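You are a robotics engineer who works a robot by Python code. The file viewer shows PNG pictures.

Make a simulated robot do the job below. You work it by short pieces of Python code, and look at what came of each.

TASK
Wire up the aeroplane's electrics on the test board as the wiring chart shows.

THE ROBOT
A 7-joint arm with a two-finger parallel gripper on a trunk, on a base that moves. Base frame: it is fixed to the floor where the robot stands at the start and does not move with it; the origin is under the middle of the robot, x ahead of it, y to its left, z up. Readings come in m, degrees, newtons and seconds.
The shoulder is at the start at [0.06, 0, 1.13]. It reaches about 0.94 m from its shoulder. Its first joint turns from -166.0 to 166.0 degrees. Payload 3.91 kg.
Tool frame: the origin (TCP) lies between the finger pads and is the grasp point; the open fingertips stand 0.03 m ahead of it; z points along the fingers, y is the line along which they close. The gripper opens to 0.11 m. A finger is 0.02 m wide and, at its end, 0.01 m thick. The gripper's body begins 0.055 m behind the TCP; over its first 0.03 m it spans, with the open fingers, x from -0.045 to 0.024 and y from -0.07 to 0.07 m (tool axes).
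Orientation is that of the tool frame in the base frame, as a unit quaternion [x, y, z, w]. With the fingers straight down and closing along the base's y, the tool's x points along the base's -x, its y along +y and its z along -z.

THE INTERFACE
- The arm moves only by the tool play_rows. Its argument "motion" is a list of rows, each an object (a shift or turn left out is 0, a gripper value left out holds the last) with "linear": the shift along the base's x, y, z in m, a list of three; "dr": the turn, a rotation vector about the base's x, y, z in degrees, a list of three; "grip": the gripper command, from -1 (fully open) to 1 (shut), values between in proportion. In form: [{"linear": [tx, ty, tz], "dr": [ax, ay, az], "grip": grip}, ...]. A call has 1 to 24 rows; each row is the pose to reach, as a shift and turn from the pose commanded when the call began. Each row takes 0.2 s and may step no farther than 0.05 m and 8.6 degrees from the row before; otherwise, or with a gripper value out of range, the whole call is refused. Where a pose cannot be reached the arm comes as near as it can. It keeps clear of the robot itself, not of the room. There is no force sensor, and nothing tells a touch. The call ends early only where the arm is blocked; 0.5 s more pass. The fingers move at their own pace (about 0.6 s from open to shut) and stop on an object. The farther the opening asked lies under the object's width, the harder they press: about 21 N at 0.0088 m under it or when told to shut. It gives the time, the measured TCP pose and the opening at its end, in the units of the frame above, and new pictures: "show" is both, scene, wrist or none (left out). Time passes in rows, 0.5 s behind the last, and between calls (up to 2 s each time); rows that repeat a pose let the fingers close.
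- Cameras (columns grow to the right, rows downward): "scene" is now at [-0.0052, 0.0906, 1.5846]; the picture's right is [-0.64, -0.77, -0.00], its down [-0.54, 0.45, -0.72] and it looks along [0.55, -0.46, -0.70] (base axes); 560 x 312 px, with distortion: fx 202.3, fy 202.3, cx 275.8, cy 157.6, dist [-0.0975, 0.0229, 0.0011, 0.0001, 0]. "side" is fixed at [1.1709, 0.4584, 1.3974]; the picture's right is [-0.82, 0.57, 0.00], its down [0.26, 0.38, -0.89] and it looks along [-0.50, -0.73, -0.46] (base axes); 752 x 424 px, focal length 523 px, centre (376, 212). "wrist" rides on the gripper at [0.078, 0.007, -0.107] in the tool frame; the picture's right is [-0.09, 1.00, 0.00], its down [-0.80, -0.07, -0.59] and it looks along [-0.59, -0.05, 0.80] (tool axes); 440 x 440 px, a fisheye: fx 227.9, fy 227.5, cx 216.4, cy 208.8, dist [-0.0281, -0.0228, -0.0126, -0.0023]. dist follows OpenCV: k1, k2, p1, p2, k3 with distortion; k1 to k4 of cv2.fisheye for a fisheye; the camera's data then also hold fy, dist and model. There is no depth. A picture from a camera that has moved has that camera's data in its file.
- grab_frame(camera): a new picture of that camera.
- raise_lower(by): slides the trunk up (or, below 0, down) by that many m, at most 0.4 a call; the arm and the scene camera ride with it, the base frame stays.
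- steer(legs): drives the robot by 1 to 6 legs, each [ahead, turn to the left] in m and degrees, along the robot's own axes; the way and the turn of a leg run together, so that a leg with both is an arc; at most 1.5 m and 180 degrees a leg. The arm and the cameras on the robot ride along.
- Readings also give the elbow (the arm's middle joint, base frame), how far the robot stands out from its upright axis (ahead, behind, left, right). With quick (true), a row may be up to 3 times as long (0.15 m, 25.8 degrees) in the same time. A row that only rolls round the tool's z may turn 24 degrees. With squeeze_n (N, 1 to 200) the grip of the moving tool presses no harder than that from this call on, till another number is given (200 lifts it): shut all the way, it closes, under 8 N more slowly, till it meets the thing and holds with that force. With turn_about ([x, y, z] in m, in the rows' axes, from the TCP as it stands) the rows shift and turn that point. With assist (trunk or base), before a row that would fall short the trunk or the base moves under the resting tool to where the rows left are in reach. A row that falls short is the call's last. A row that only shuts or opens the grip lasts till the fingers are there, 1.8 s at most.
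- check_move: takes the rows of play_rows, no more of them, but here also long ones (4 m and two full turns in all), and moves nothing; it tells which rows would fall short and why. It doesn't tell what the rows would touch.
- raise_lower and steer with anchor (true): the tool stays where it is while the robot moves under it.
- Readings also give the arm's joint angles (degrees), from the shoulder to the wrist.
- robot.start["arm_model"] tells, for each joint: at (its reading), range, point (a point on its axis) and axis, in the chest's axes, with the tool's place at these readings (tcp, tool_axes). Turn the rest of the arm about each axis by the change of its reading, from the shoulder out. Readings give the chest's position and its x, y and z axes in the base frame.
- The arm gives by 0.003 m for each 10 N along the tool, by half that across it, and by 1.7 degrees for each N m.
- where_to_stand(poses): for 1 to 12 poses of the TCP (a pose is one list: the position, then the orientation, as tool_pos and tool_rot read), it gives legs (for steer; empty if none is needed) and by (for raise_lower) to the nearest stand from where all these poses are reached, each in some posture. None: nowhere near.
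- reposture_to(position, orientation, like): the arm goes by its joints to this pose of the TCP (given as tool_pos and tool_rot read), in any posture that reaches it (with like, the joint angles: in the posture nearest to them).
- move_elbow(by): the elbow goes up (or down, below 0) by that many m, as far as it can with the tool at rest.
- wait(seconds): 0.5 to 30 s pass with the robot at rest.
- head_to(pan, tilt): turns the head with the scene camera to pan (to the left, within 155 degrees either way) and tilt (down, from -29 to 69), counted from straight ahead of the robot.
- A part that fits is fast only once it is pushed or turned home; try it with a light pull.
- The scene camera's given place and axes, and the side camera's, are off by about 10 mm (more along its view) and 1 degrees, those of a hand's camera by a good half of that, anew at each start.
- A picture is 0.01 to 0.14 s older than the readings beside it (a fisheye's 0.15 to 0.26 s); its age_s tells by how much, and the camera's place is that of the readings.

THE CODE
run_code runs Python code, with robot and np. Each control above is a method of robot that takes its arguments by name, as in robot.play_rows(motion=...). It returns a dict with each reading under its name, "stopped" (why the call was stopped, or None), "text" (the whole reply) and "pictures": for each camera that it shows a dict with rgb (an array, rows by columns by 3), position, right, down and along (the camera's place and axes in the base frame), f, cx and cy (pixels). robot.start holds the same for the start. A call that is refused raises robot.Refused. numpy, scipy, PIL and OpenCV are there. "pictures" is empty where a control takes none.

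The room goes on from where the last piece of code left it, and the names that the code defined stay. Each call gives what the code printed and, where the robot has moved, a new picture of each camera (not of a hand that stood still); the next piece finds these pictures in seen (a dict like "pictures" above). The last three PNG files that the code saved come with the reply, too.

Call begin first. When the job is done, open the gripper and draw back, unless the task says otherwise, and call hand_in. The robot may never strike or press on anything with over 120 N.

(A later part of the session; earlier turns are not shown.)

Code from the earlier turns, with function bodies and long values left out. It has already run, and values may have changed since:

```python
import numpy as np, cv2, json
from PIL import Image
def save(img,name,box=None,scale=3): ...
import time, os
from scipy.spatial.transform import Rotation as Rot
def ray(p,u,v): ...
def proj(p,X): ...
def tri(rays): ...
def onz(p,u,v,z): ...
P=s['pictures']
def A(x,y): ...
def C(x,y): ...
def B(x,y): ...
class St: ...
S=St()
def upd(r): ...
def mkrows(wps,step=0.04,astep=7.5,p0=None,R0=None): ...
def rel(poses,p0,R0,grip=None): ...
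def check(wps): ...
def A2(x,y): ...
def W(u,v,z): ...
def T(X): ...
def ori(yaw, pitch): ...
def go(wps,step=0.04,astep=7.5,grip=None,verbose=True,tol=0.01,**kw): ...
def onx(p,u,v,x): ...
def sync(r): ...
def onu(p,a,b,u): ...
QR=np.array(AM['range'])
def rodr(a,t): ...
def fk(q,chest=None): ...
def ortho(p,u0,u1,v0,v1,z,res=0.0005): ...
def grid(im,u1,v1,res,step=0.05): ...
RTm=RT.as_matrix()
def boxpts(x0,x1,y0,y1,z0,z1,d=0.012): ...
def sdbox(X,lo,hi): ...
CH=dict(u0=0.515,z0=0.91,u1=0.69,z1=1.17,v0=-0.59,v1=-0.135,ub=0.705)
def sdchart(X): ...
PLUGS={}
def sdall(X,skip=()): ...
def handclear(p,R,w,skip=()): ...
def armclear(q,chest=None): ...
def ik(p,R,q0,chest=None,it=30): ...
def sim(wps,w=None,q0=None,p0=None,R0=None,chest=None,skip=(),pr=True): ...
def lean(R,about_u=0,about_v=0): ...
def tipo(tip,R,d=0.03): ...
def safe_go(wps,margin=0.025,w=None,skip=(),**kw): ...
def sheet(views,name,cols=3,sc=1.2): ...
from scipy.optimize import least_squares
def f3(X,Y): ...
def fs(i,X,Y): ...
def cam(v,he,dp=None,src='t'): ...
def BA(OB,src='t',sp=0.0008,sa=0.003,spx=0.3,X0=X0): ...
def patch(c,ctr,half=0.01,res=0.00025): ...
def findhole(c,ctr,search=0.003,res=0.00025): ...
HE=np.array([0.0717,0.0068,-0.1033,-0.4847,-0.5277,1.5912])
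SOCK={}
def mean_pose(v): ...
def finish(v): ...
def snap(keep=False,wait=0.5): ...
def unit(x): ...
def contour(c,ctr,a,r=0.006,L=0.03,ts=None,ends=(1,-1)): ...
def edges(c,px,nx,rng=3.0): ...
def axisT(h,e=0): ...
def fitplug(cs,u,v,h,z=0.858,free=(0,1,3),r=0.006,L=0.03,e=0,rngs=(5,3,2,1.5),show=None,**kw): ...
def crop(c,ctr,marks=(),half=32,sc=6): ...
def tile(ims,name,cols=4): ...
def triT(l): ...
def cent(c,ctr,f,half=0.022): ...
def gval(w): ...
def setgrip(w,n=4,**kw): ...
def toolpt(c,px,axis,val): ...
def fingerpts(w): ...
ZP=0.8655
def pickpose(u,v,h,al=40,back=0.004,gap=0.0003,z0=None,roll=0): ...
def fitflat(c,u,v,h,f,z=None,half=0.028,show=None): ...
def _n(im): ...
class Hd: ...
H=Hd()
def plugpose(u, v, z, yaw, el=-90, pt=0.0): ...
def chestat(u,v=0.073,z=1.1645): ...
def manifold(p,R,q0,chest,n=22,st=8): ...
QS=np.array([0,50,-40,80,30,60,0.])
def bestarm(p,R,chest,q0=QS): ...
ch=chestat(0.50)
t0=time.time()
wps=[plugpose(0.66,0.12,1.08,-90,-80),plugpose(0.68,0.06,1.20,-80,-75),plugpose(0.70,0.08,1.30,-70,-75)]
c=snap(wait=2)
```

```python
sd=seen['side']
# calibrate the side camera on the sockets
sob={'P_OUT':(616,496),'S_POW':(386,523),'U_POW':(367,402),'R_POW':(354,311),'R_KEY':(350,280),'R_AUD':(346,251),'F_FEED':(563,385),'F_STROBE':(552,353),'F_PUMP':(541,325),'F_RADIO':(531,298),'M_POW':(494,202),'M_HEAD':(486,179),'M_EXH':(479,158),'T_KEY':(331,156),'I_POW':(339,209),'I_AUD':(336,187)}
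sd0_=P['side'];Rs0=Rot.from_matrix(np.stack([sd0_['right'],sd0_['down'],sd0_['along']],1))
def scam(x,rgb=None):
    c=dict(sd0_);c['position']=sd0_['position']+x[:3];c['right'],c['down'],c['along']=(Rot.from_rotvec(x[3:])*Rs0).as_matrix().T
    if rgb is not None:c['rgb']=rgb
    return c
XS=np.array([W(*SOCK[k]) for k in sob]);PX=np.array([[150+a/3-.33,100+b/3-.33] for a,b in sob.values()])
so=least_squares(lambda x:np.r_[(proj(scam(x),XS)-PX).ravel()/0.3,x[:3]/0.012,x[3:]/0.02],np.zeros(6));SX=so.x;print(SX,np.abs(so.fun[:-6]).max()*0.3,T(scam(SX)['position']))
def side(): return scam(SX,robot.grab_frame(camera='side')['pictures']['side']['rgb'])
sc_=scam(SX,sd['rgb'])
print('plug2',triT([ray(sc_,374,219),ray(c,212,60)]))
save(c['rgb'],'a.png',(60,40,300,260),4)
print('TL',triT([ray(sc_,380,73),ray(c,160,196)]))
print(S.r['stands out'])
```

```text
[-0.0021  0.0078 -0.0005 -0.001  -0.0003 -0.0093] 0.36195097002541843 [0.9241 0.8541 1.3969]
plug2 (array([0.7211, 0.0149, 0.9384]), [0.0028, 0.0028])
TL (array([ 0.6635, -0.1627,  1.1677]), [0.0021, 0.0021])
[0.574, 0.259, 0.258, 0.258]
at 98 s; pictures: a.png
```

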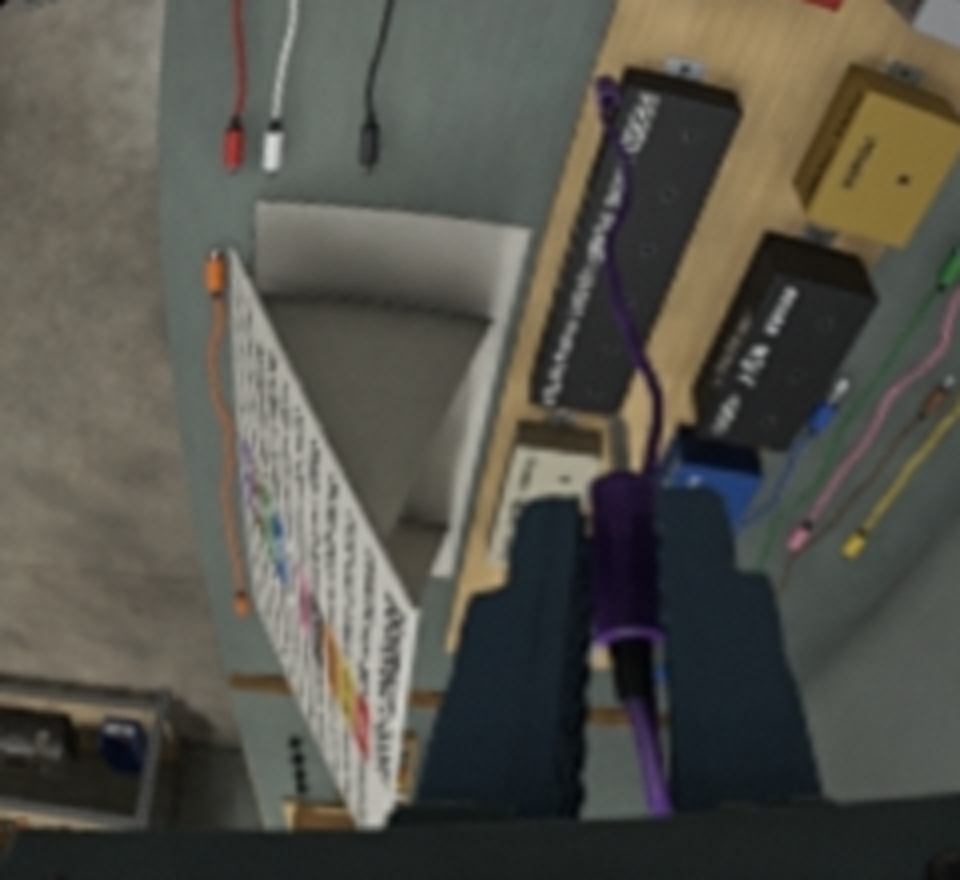

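```python
print('TL',triT([ray(sc_,380,72.8),ray(c,164.1,192.1)]),'BL',triT([ray(sc_,443.2,185.2),ray(c,116.6,101.6)]))
print('TR',onu(sc_,339.5,38,0.675),'base',T(onz(c,60+258/4,40+203/4,0.864)),T(onz(c,60+530/4,40+230/4,0.864)),T(onz(c,60+447/4,40+577/4,0.864)))
safe_go([plugpose(0.70,0.08,1.37,-70,-75)],step=0.015)
print(T(np.array(S.r['chest position'])),T(np.array(S.r['chest axes'][0])))
r=robot.steer(legs=[[0.2,0]]); sync(r); print(r['stopped'],T(np.array(r['chest position'])),T(np.array(r['chest axes'][0])))
r=robot.head_to(pan=-10,tilt=69);save(r['pictures']['scene']['rgb'],'a.png',(150,40,480,312),3)
```

```text
TL (array([ 0.6698, -0.1385,  1.1736]), [0.0021, 0.0021]) BL (array([ 0.5186, -0.146 ,  0.9137]), [0.0007, 0.0007])
TR [ 0.675  -0.5293  1.1783] base [ 0.5258 -0.1424  0.864 ] [ 0.713  -0.1415  0.864 ] [ 0.7089 -0.5624  0.864 ]
at T [0.6945 0.0927 1.397 ] err mm [ 0.1 -0.9  1. ] 0.37 w 0.0109 q [-68.7  21.2 -77.2  79.5  -1.5  84.2  64.7]
[0.1726 0.0735 1.1642] [ 1. -0.  0.]
None [0.3717 0.0731 1.1645] [1.     0.0037 0.0002]
at 104 s; pictures: scene, wrist, side, a.png
```

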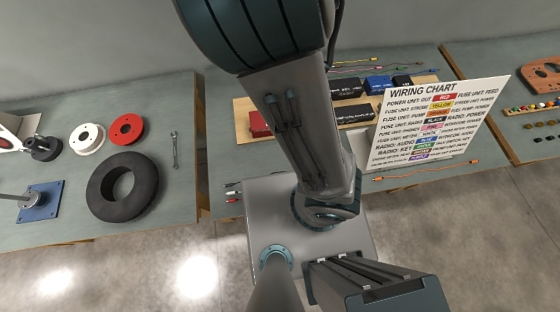

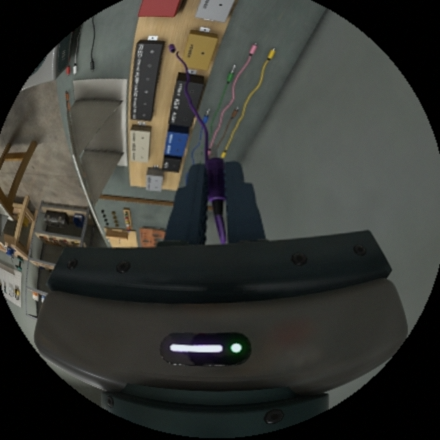

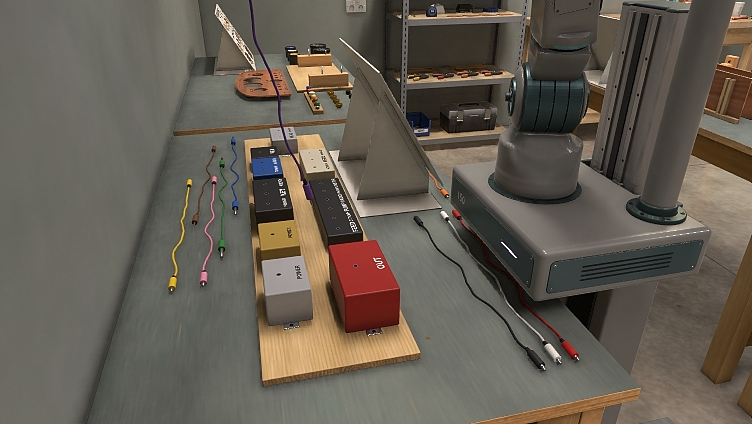

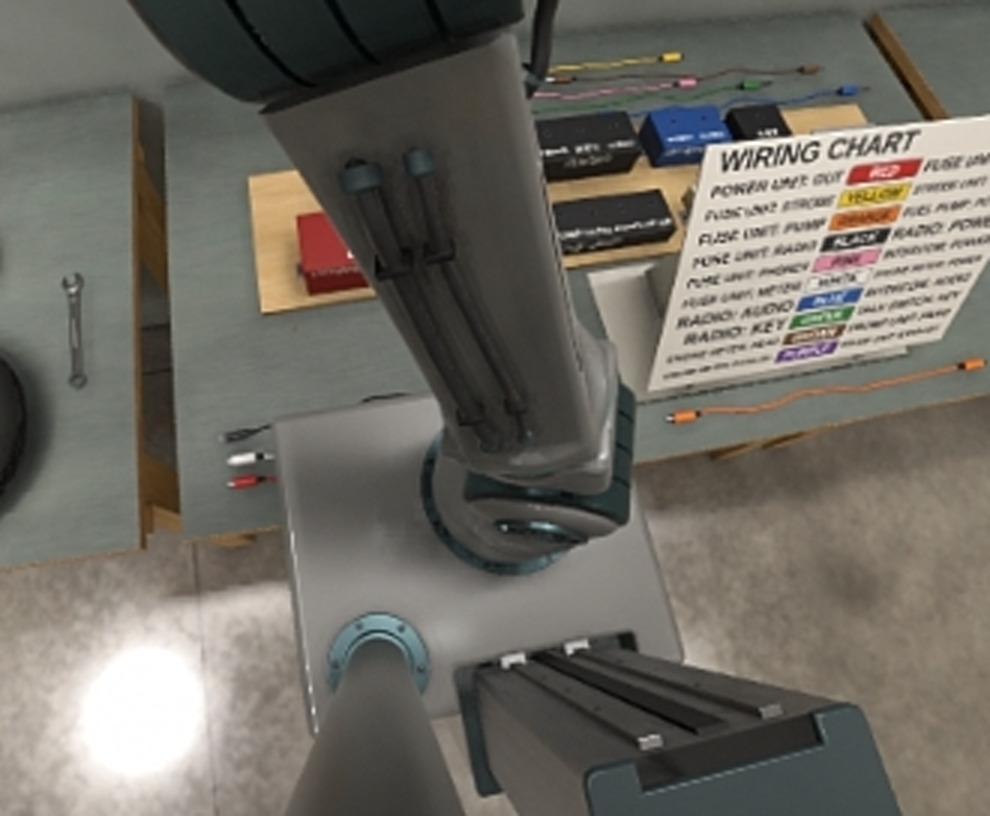

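```python
CH.update(u1=0.680,z0=0.914,v0=-0.572,v1=-0.136)
r=robot.steer(legs=[[0.10,0]]); sync(r); print(r['stopped'],T(np.array(r['chest position'])),T(np.array(r['chest axes'][0])))
wps=[plugpose(1.0,-0.1,1.36,-65,-85),plugpose(1.04,-0.35,1.33,-55,-92),plugpose(1.06,-0.49,1.28,-50,-92)]
sim(wps);print(check(wps))
safe_go(wps,step=0.015,astep=4);c=snap(wait=4);sc_=side()
save(c['rgb'],'a.png',(100,0,330,200),4);save(sc_['rgb'],'b.png',(150,0,380,230),4)
```

```text
None [0.469  0.0733 1.1628] [ 1.      0.0036 -0.0006]
sim: ikerr 0.0 q [ 28.  42. -38.  56.  32.  47. -12.] {'finger': (0.0879, 'wall'), 'body': (0.0869, 'wall'), 'cam': (0.1691, 'wall'), 'wrist': (0.1262, 'wall'), 'arm': (0.106, 'chart')}
every row is in reach
at T [ 1.0431 -0.4722  1.2992] err mm [-2.5  1.5 -1.3] 0.17 w 0.0109 q [ 28.7  41.4 -36.8  56.7  31.3  46.9 -11.7]
at 121 s; pictures: scene, wrist, side, a.png, b.png
```

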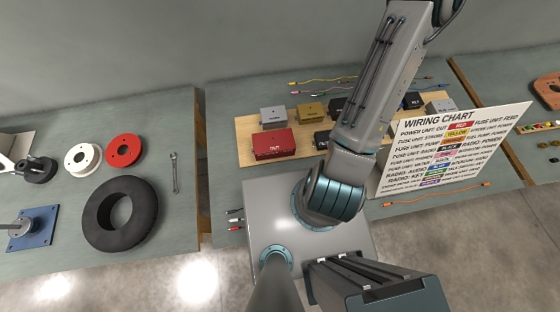

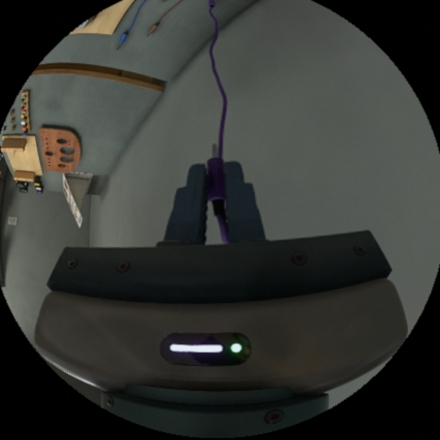

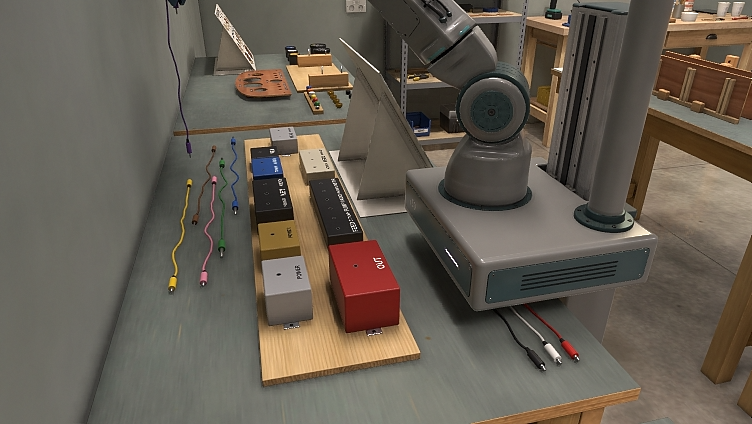

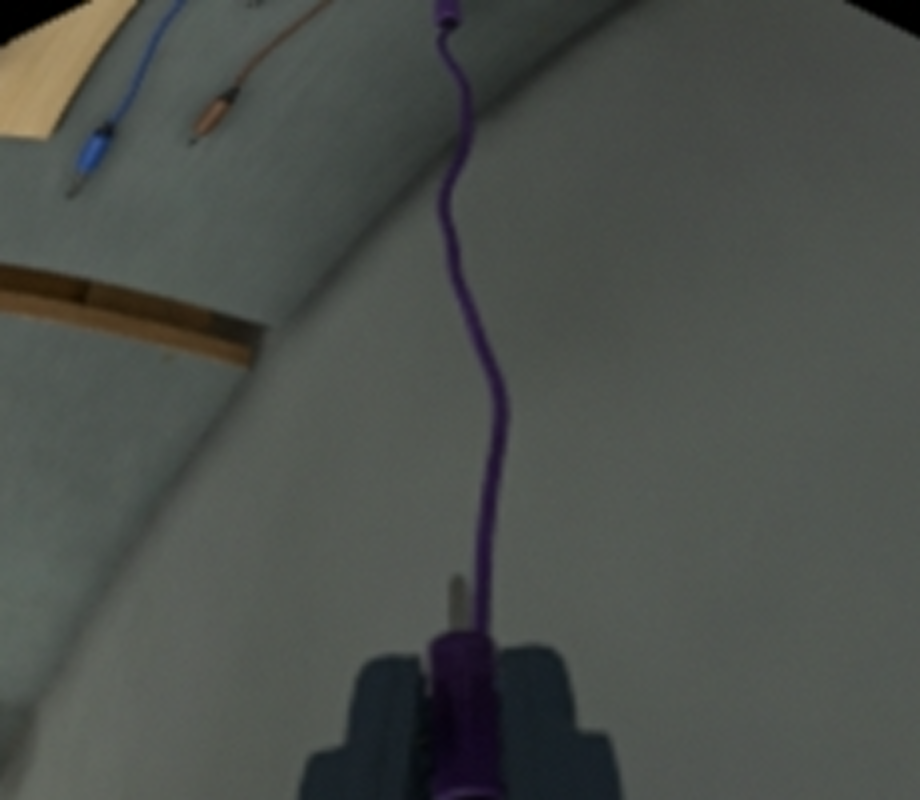

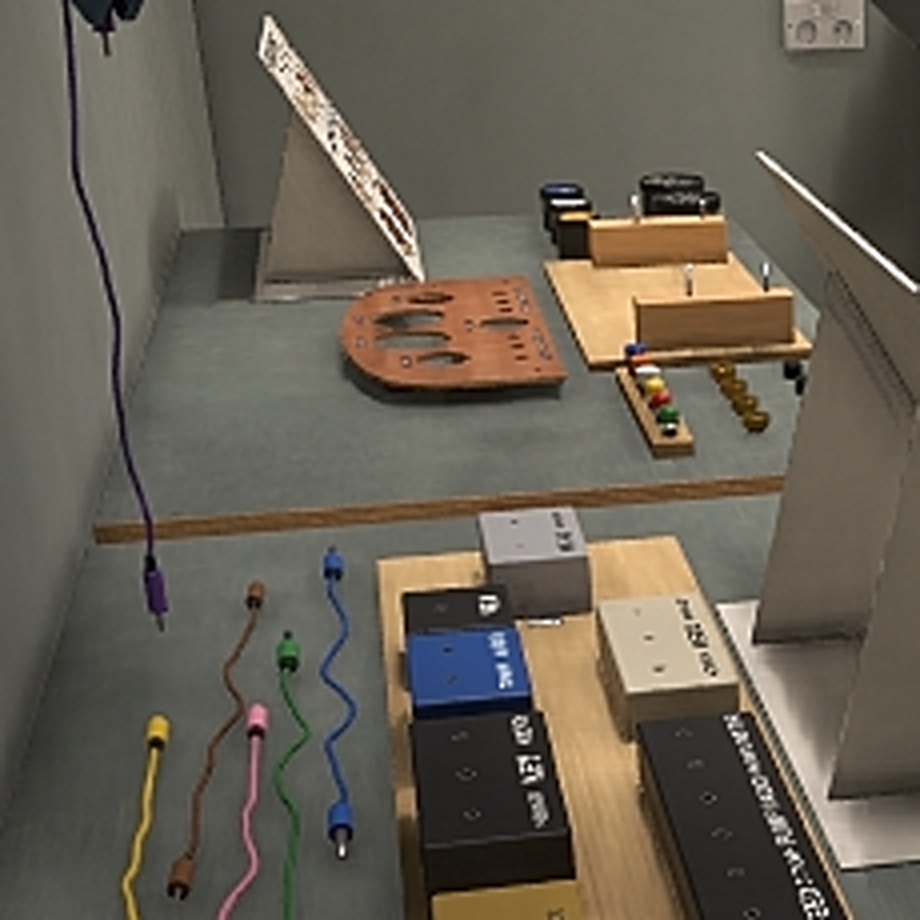

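```python
print('plug2',triT([ray(sc_,150+155/4-.4,590/4-.4),ray(c,100+447/4-.4,10/4)]))
sk=SOCK['M_EXH']
wps=[plugpose(1.06,-0.485,1.24,-52,-92),plugpose(1.0,-0.465,1.205,-65,-90),plugpose(0.92,-0.45,1.14,-85,-90),plugpose(0.85,-0.44,1.06,-100,-90),plugpose(sk[0],sk[1],sk[2]+0.03,-112,-90,pt=0.027)]
sim(wps);print(check(wps))
safe_go(wps,step=0.015,astep=4,margin=0.02);c=snap(wait=1);sc_=side()
save(sc_['rgb'],'b.png',(150,50,380,230),4)
tile([crop(c,np.array([214,135]),[proj(c,W(*sk)),proj(c,c['mp']+c['mR'].apply(H.c+0.027*H.a))],half=48,sc=8)],'a.png')
```

```text
plug2 (array([ 1.0841, -0.5058,  0.9265]), [0.0005, 0.0005])
sim: ikerr 0.0 q [  9.  60. -58. 109.  37.  16.  36.] {'finger': (0.0487, 'meter'), 'body': (0.0489, 'chart'), 'cam': (0.0707, 'intercom'), 'wrist': (0.0835, 'chart'), 'arm': (0.0939, 'chart')}
every row is in reach
at T [ 0.7861 -0.4204  0.9849] err mm [-2.6  1.7 -0.4] 0.2 w 0.0109 q [  8.9  59.  -57.6 109.8  37.1  14.8  36.2]
at 129 s; pictures: scene, wrist, side, b.png, a.png
```

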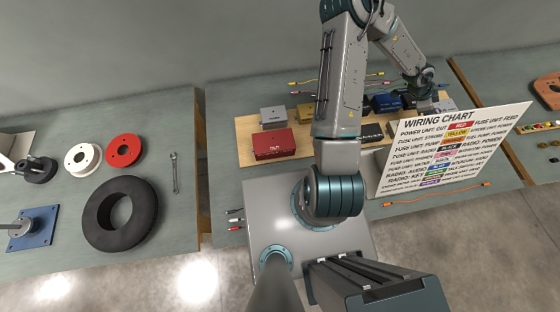

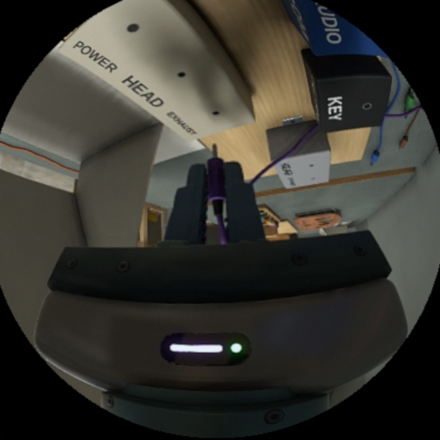

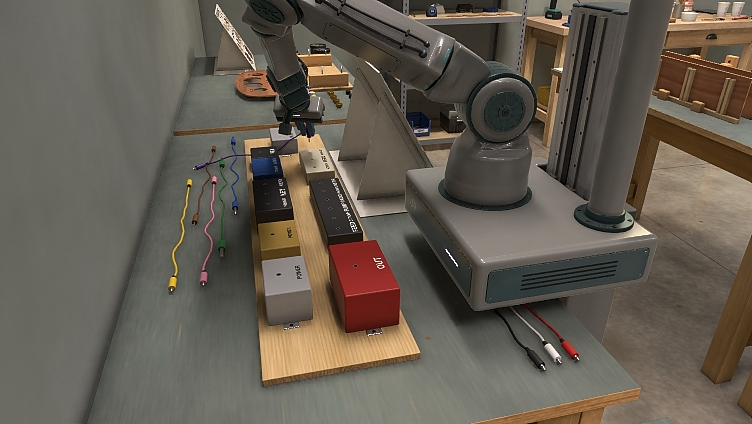

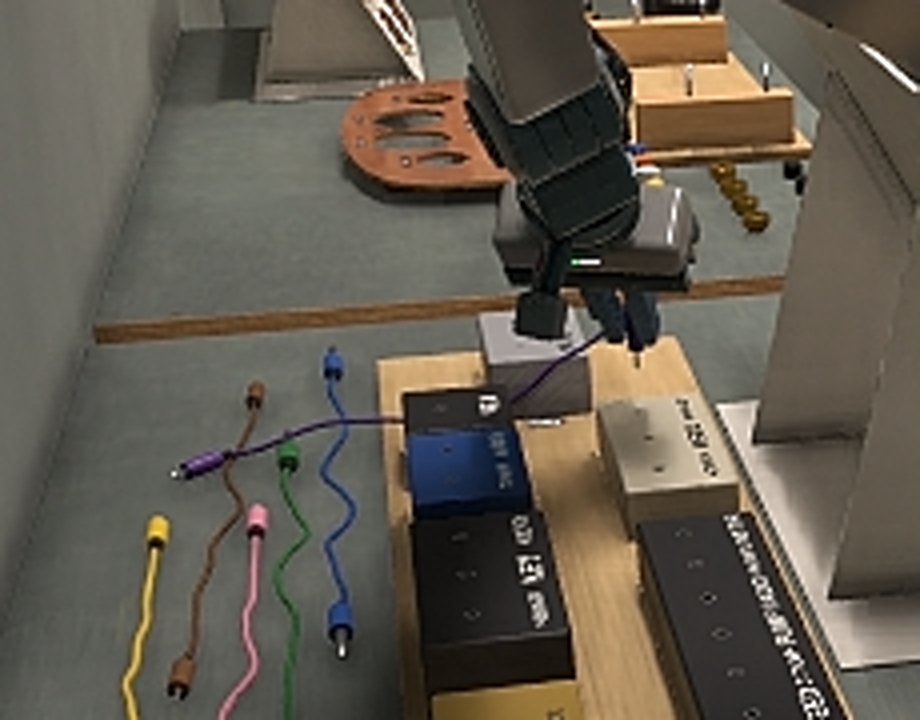

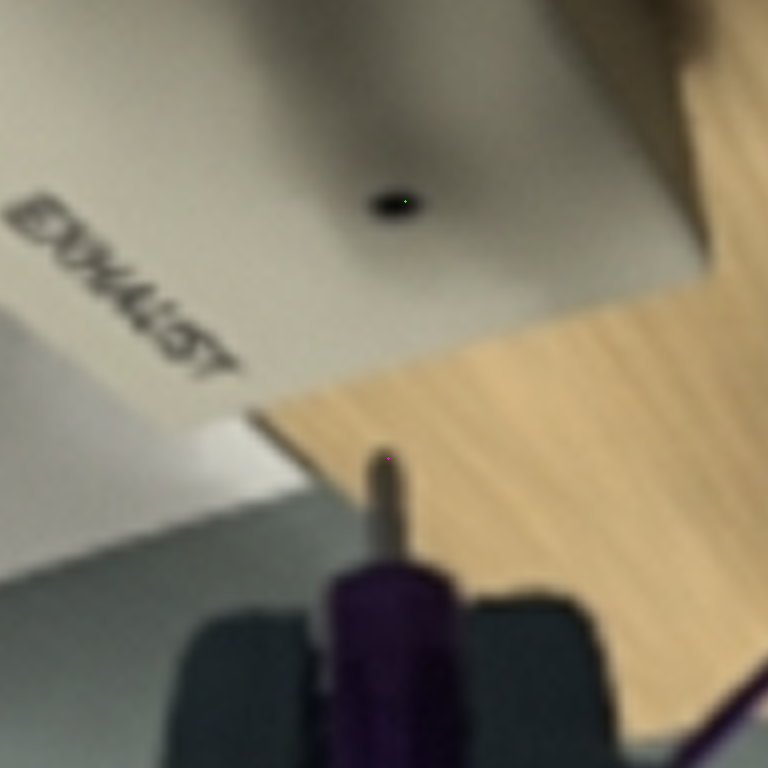

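```python
def visible(c,X):
    px=proj(c,W(*X))[0]
    if np.hypot(*(px-[216.4,208.8]))>200 or px[1]>232: return False
    if abs(px[0]-216)<22+c['w']*1200 and px[1]>150: return False
    return True
def localize(c,names=None,minsc=0.55,pr=False,search=0.003,prior=None):
    obs=[]
    for n in (SOCK if names is None else names):
        X=SOCK[n]
        if n in PLUGS or not visible(c,X) or np.linalg.norm(W(*X)-c['position'])>0.30: continue
        d=unit(W(*X)-c['position'])
        if -d[2]<0.25: continue
        x,sc=findhole(c,X,search)
        if sc>minsc: obs.append((n,proj(c,W(*x))[0],sc))
    def res(d):
        cc=cam(c,HE,d*np.r_[[1e-3]*3,[1e-3]*3],'m')
        return np.r_[np.concatenate([(proj(cc,W(*SOCK[n]))[0]-px)/0.2 for n,px,_ in obs]) if obs else [],d[:3]/0.6,d[3:]/1.5]
    so=least_squares(res,np.zeros(6),loss='soft_l1',f_scale=1.5);d=so.x*1e-3
    cc=cam(c,HE,d,'m');cc['lp']=c['mp']+d[:3];cc['lR']=Rot.from_rotvec(d[3:])*c['mR'];cc['obs']={n:px for n,px,_ in obs}
    if pr: print('loc',[(n,round(sc,2)) for n,_,sc in obs],'d mm',np.round(T(d[:3])*1000,2),'res px',np.round(np.abs(so.fun[:-6]).max()*0.2,2) if obs else None)
    return cc
RHE=Rot.from_rotvec(HE[3:]).as_matrix()
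TC=dict(c);TC['position']=HE[:3];TC['right'],TC['down'],TC['along']=RHE.T     # camera in the tool frame
def settip(px):
    n=np.array([H.a[2],0,-H.a[0]]);o,d=ray(TC,*px);H.tip=o+d*((H.c-o)@n)/(d@n);print('tip',H.tip,'along',(H.tip-H.c)@H.a)
def tiperr(cc,name):
    # pin tip minus socket, table frame; the target hole, if seen, is used directly
    S3=SOCK[name]
    if name in cc['obs']: S3=T(onz(cc,*cc['obs'][name],S3[2]))
    return T(cc['lp']+cc['lR'].apply(H.tip))-S3
def shift(dT,**kw): return go([(S.cp+W(*dT),S.cR)],verbose=False,**kw)
def view(cc,name,half=24,sc=8):
    ring=np.array([W(*(SOCK[name]+0.003*axisT(a))) for a in range(0,360,45)])
    return crop(cc,np.array([214,146]),[proj(cc,ring),proj(TC,H.tip)],half=half,sc=sc)
settip((214.1,143.2))
ims=[]
for h in (0.010,0.003,0.003):
    cc=localize(c,pr=True);e=tiperr(cc,'M_EXH');print('err mm',np.round(e*1000,2))
    shift(-(e-[0,0,h]),step=0.008);c=snap()
    ims.append(view(localize(c),'M_EXH'))
cc=localize(c,pr=True);e=tiperr(cc,'M_EXH');print('err mm',np.round(e*1000,2), 'axis',T(cc['lR'].apply(H.a)))
tile(ims,'a.png')
```

```text
tip [0.0155 0.0004 0.0511] along 0.027854995204150676
loc [('M_HEAD', 0.98), ('M_EXH', 0.99), ('T_KEY', 0.88)] d mm [ 0.89  0.07 -0.27] res px 0.21
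err mm [-1.52  2.53 29.32]
loc [('M_POW', 1.0), ('M_HEAD', 0.99), ('M_EXH', 0.97), ('T_KEY', 0.84)] d mm [-0.08  0.14 -0.6 ] res px 0.46
err mm [ 0.05 -0.07  9.72]
loc [('M_POW', 0.99), ('M_HEAD', 0.98), ('M_EXH', 0.94), ('T_KEY', 0.86)] d mm [ 0.1  -0.2  -0.24] res px 0.45
err mm [ 0.17 -0.22  3.65]
loc [('M_POW', 0.99), ('M_HEAD', 0.98), ('M_EXH', 0.83), ('T_KEY', 0.83)] d mm [-0.18  0.55 -0.08] res px 0.45
err mm [ 0.15 -0.54  2.25] axis [ 0.0017 -0.0012 -1.    ]
at 133 s; pictures: scene, wrist, side, a.png
```

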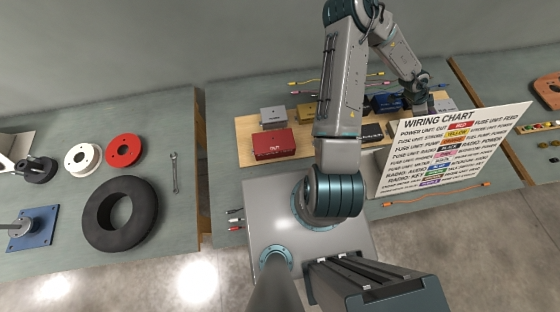

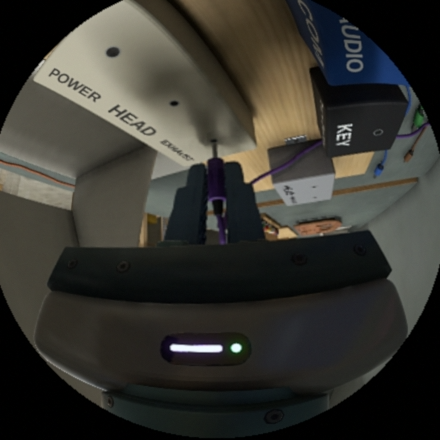

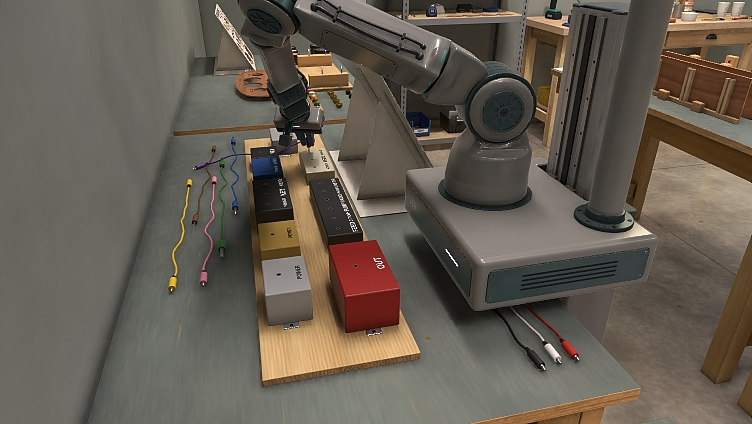

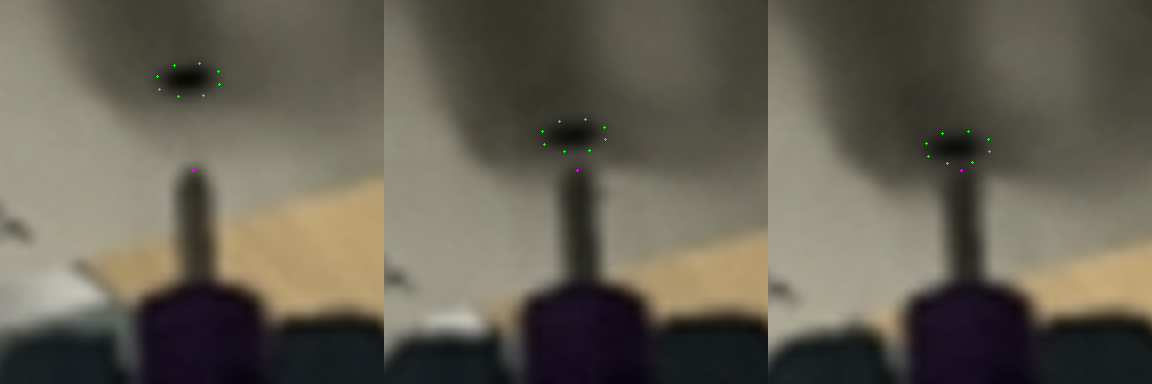

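```python
def loc2(c,name): return localize(c,[n for n in SOCK if n!=name])
ims=[];ref=S.cp.copy()-W(*e)
shift([-0.00015,0.0005,-0.0015]);
for dz in (0,-0.002,-0.0025):
    if dz: shift([0,0,dz])
    c=snap();cc=loc2(c,'M_EXH');e=tiperr(cc,'M_EXH');print('cmd',np.round(T(S.cp-ref)*1000,2),'true',np.round(e*1000,2),'w',S.w);ims.append(crop(cc,np.array([214,168]),[proj(cc,W(*SOCK['M_EXH'])),proj(TC,H.tip)],half=40,sc=6))
tile(ims,'a.png')
```

```text
cmd [-0.   -0.04  0.75] true [-1.   -0.08  1.02] w 0.0109
cmd [-0.   -0.04 -1.25] true [-0.92 -0.16 -1.02] w 0.0109
cmd [-0.   -0.04 -3.75] true [-0.8  -0.91 -3.45] w 0.0109
at 136 s; pictures: scene, wrist, side, a.png
```

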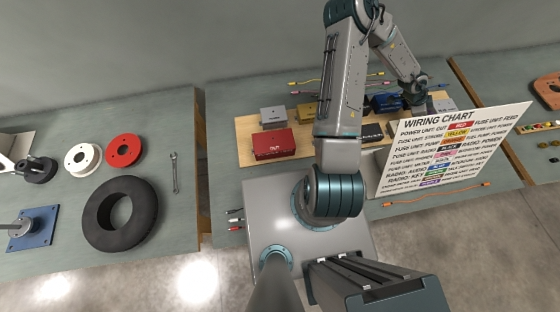

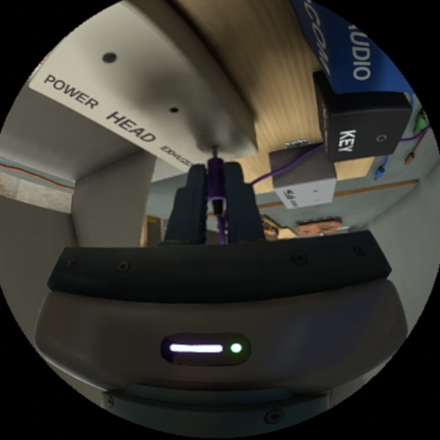

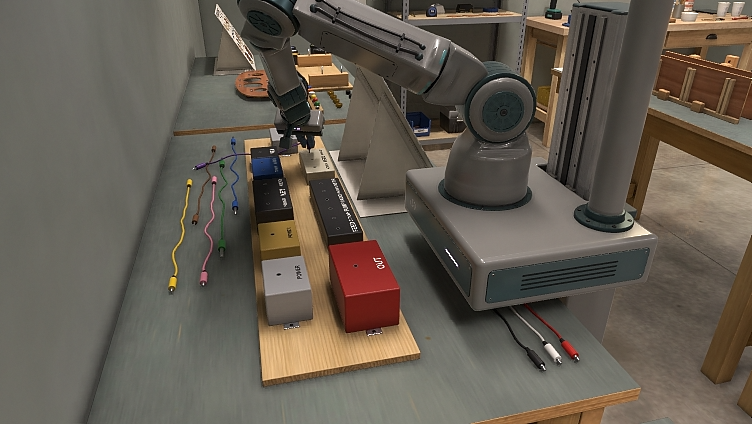

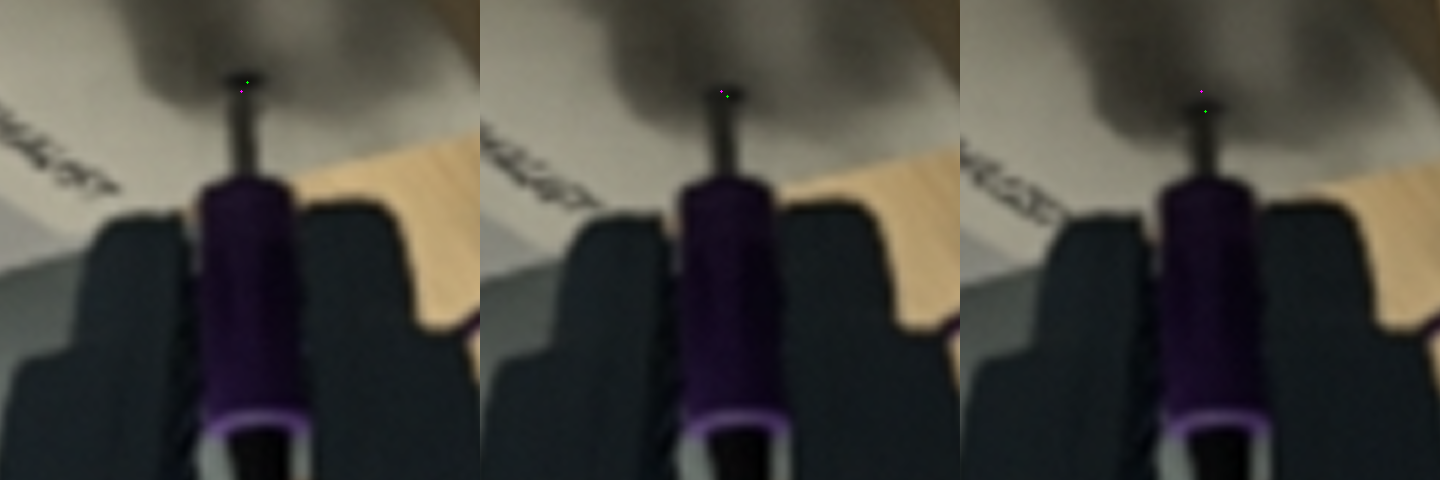

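```python
ims=[]
for dz in (-0.003,-0.003,-0.002,-0.002,-0.0015,-0.0015,-0.0015):
    shift([0,0,dz])
    c=snap();cc=loc2(c,'M_EXH');e=tiperr(cc,'M_EXH');cm=T(S.cp-ref);print('cmd',np.round(cm*1000,2),'true',np.round(e*1000,2),'w',S.w,'tilt',np.round(T((cc['lR']*S.cR.inv()).as_rotvec(degrees=True)),2));ims.append(crop(cc,np.array([214,172]),[proj(cc,W(*SOCK['M_EXH'])),proj(TC,H.tip)],half=36,sc=5))
    if e[2]-cm[2]>0.0035: break
tile(ims,'a.png')
```

```text
cmd [-0.   -0.04 -6.75] true [-0.76 -0.83 -5.25] w 0.0109 tilt [-0.37 -0.05  0.08]
cmd [-0.   -0.04 -9.75] true [-0.72 -0.81 -8.3 ] w 0.0109 tilt [-0.41 -0.02  0.07]
cmd [ -0.    -0.04 -11.75] true [-0.74 -0.9  -9.08] w 0.0109 tilt [-0.54 -0.01  0.12]
cmd [ -0.    -0.04 -13.75] true [-0.75 -0.86 -9.94] w 0.0109 tilt [-0.7   0.04  0.12]
at 140 s; pictures: scene, wrist, side, a.png
```

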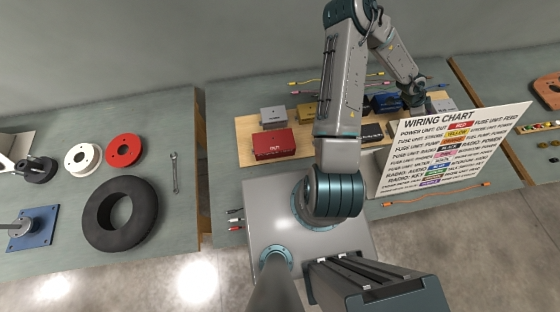

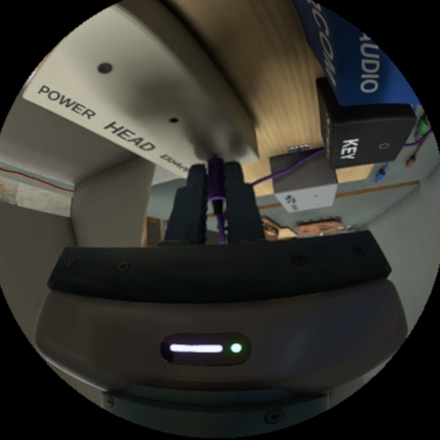

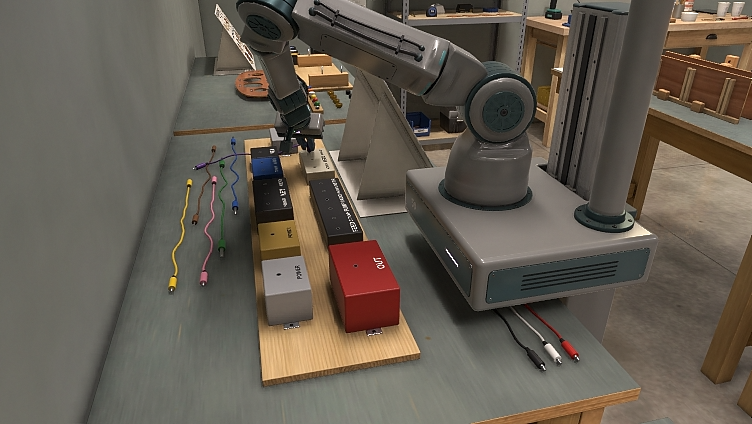

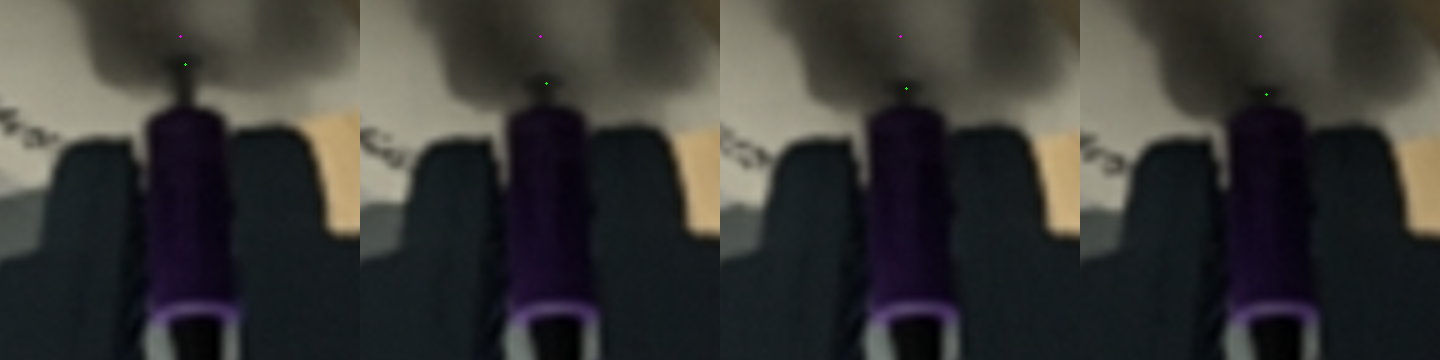

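```python
ims=[]
for dz in (-0.0015,)*4:
    shift([0,0,dz])
    c=snap();cc=loc2(c,'M_EXH');e=tiperr(cc,'M_EXH');cm=T(S.cp-ref);print('cmd',np.round(cm*1000,2),'true',np.round(e*1000,2),'w',S.w,'tilt',np.round(T((cc['lR']*S.cR.inv()).as_rotvec(degrees=True)),2));ims.append(crop(cc,np.array([214,172]),[proj(cc,W(*SOCK['M_EXH'])),proj(TC,H.tip)],half=36,sc=5))
    if e[2]-cm[2]>0.007: break
tile(ims,'a.png')
```

```text
cmd [ -0.    -0.04 -15.25] true [ -0.81  -0.93 -10.67] w 0.0109 tilt [-0.74 -0.02  0.11]
cmd [ -0.    -0.04 -16.75] true [ -0.8   -0.93 -10.83] w 0.0109 tilt [-0.79  0.03  0.12]
cmd [ -0.    -0.04 -18.25] true [ -0.66  -0.83 -14.06] w 0.0109 tilt [-0.46  0.05  0.12]
cmd [ -0.    -0.04 -19.75] true [ -0.77  -0.97 -14.94] w 0.0109 tilt [-0.75  0.1   0.18]
at 144 s; pictures: scene, wrist, side, a.png
```

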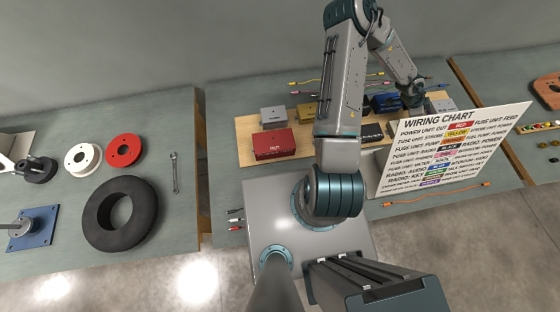

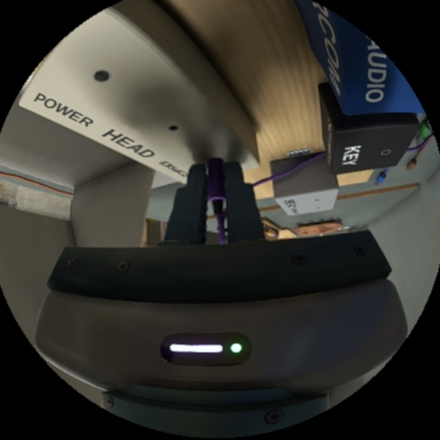

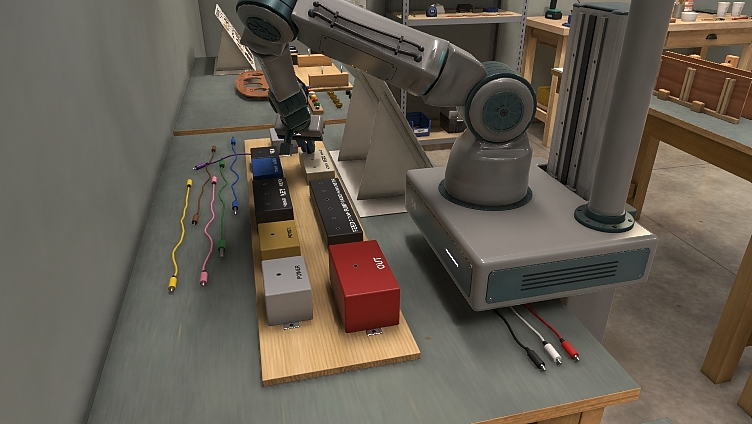

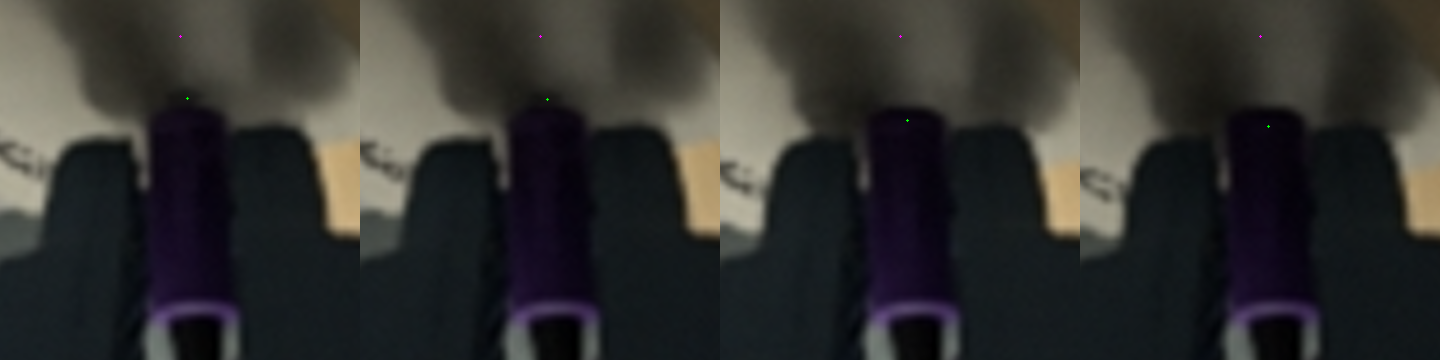

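```python
ims=[]
for dz in (-0.001,0.004,0.002,0.002,-0.002):
    shift([0,0,dz])
    c=snap();cc=loc2(c,'M_EXH');e=tiperr(cc,'M_EXH');cm=T(S.cp-ref);print('cmd',np.round(cm*1000,2),'true',np.round(e*1000,2),'w',S.w,'tilt',np.round(T((cc['lR']*S.cR.inv()).as_rotvec(degrees=True)),2));ims.append(crop(cc,np.array([214,172]),[proj(cc,W(*SOCK['M_EXH'])),proj(TC,H.tip)],half=36,sc=4))
tile(ims,'a.png',5)
```

```text
cmd [ -0.    -0.04 -20.75] true [ -0.72  -0.92 -14.98] w 0.0109 tilt [-0.65  0.11  0.14]
cmd [ -0.    -0.04 -16.75] true [ -0.73  -0.9  -15.04] w 0.0109 tilt [-0.49  0.03  0.18]
cmd [ -0.    -0.04 -14.75] true [ -0.74  -0.86 -15.12] w 0.0109 tilt [-0.11 -0.01  0.11]
cmd [ -0.    -0.04 -12.75] true [ -0.72  -0.82 -14.98] w 0.0109 tilt [-0.03 -0.03  0.09]
cmd [ -0.    -0.04 -14.75] true [ -0.72  -0.85 -14.97] w 0.0109 tilt [-0.24 -0.17  0.17]
at 148 s; pictures: scene, wrist, side, a.png
```

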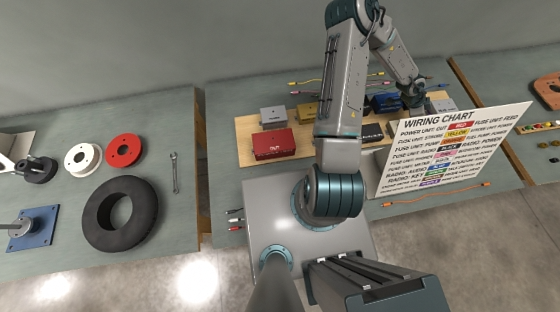

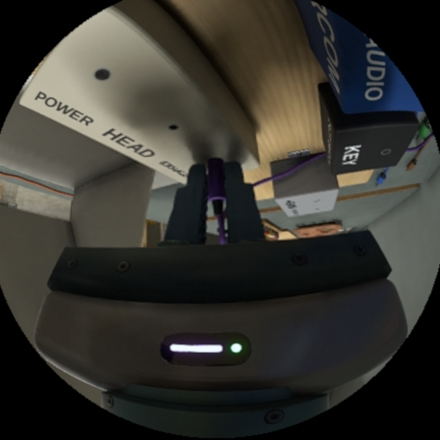

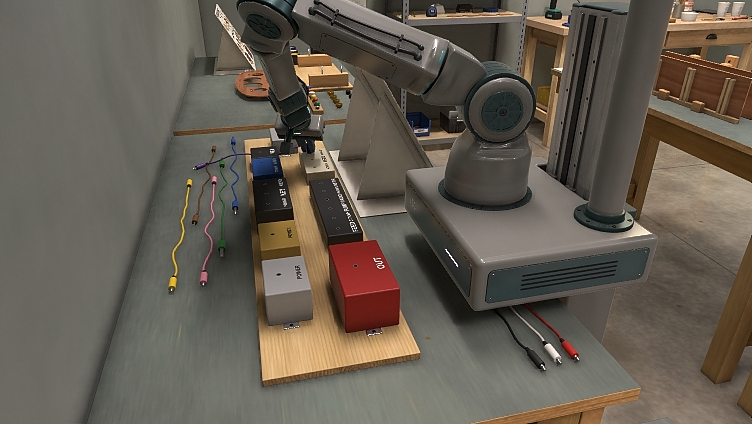

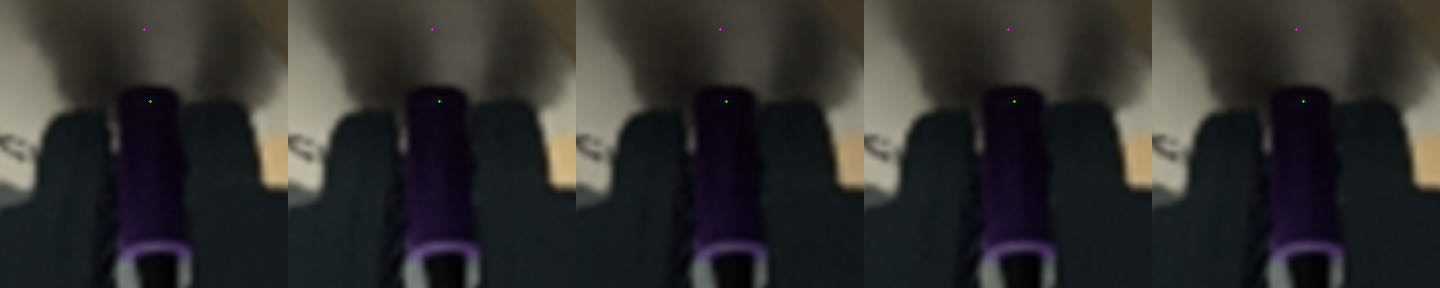

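```python
def release(name,w=0.024,back=0.07):
    setgrip(w,4); PLUGS[name]=SOCK[name].copy()
    z=S.cR.apply([0,0,1]);return go([(S.cp-back*z,S.cR)],step=0.015,verbose=False)
release('M_EXH');c=snap()
save(c['rgb'],'a.png',(100,20,440,250),3)
wps=[(W(0.90,-0.38,1.12),ori(-100,20)),(W(1.02,-0.46,1.02),ori(-90,10))]
sim(wps)
for y,pt in ((-90,10),(-180,-30),(0,10)):
    print(y,sim([(W(0.90,-0.38,1.12),ori(-100,20)),(W(1.02,-0.46,1.02),ori(y,pt))],pr=False))
safe_go(wps,step=0.025);c=snap();sc_=side()
Image.fromarray(grid(ortho(c,0.9,1.18,-0.72,-0.36,ZP,0.0004),1.18,-0.36,0.0004,0.02)).save('b.png')
```

```text
sim: ikerr 0.0001 q [ 30.  69. -45.  46.  38.  68.  30.] {'finger': (0.057, 'plug M_EXH'), 'body': (0.0811, 'chart'), 'cam': (0.1002, 'radio'), 'wrist': (0.075, 'wall'), 'arm': (0.0332, 'chart')}
-90 (np.float64(9.916113813380269e-05), array([ 30.1445,  69.1952, -45.3253,  45.9777,  37.9353,  68.2113,  29.9164]), {'finger': (0.057, 'plug M_EXH'), 'body': (0.0811, 'chart'), 'cam': (0.1002, 'radio'), 'wrist': (0.075, 'wall'), 'arm': (0.0332, 'chart')})
-180 (np.float64(1.0800957156527661e-05), array([ 33.9892,  63.7687, -43.1299,  63.3966,  74.5442,  63.1196,  90.5481]), {'finger': (0.057, 'plug M_EXH'), 'body': (0.0811, 'chart'), 'cam': (0.1002, 'radio'), 'wrist': (0.1144, 'chart'), 'arm': (0.0358, 'chart')})
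0 (np.float64(5.811290451023702e-05), array([ 42.9201,  64.8332, -18.9818,  44.8039,  27.0454,  67.1765, -59.7705]), {'finger': (0.057, 'plug M_EXH'), 'body': (0.0811, 'chart'), 'cam': (0.1002, 'radio'), 'wrist': (0.1106, 'wall'), 'arm': (0.0151, 'chart')})
at T [ 1.0164 -0.4601  1.0202] err mm [-3.6 -0.1  0.2] 0.58 w 0.0239 q [ 30.2  68.9 -45.1  46.4  37.6  68.3  30.2]
at 155 s; pictures: scene, wrist, side, a.png, b.png
```

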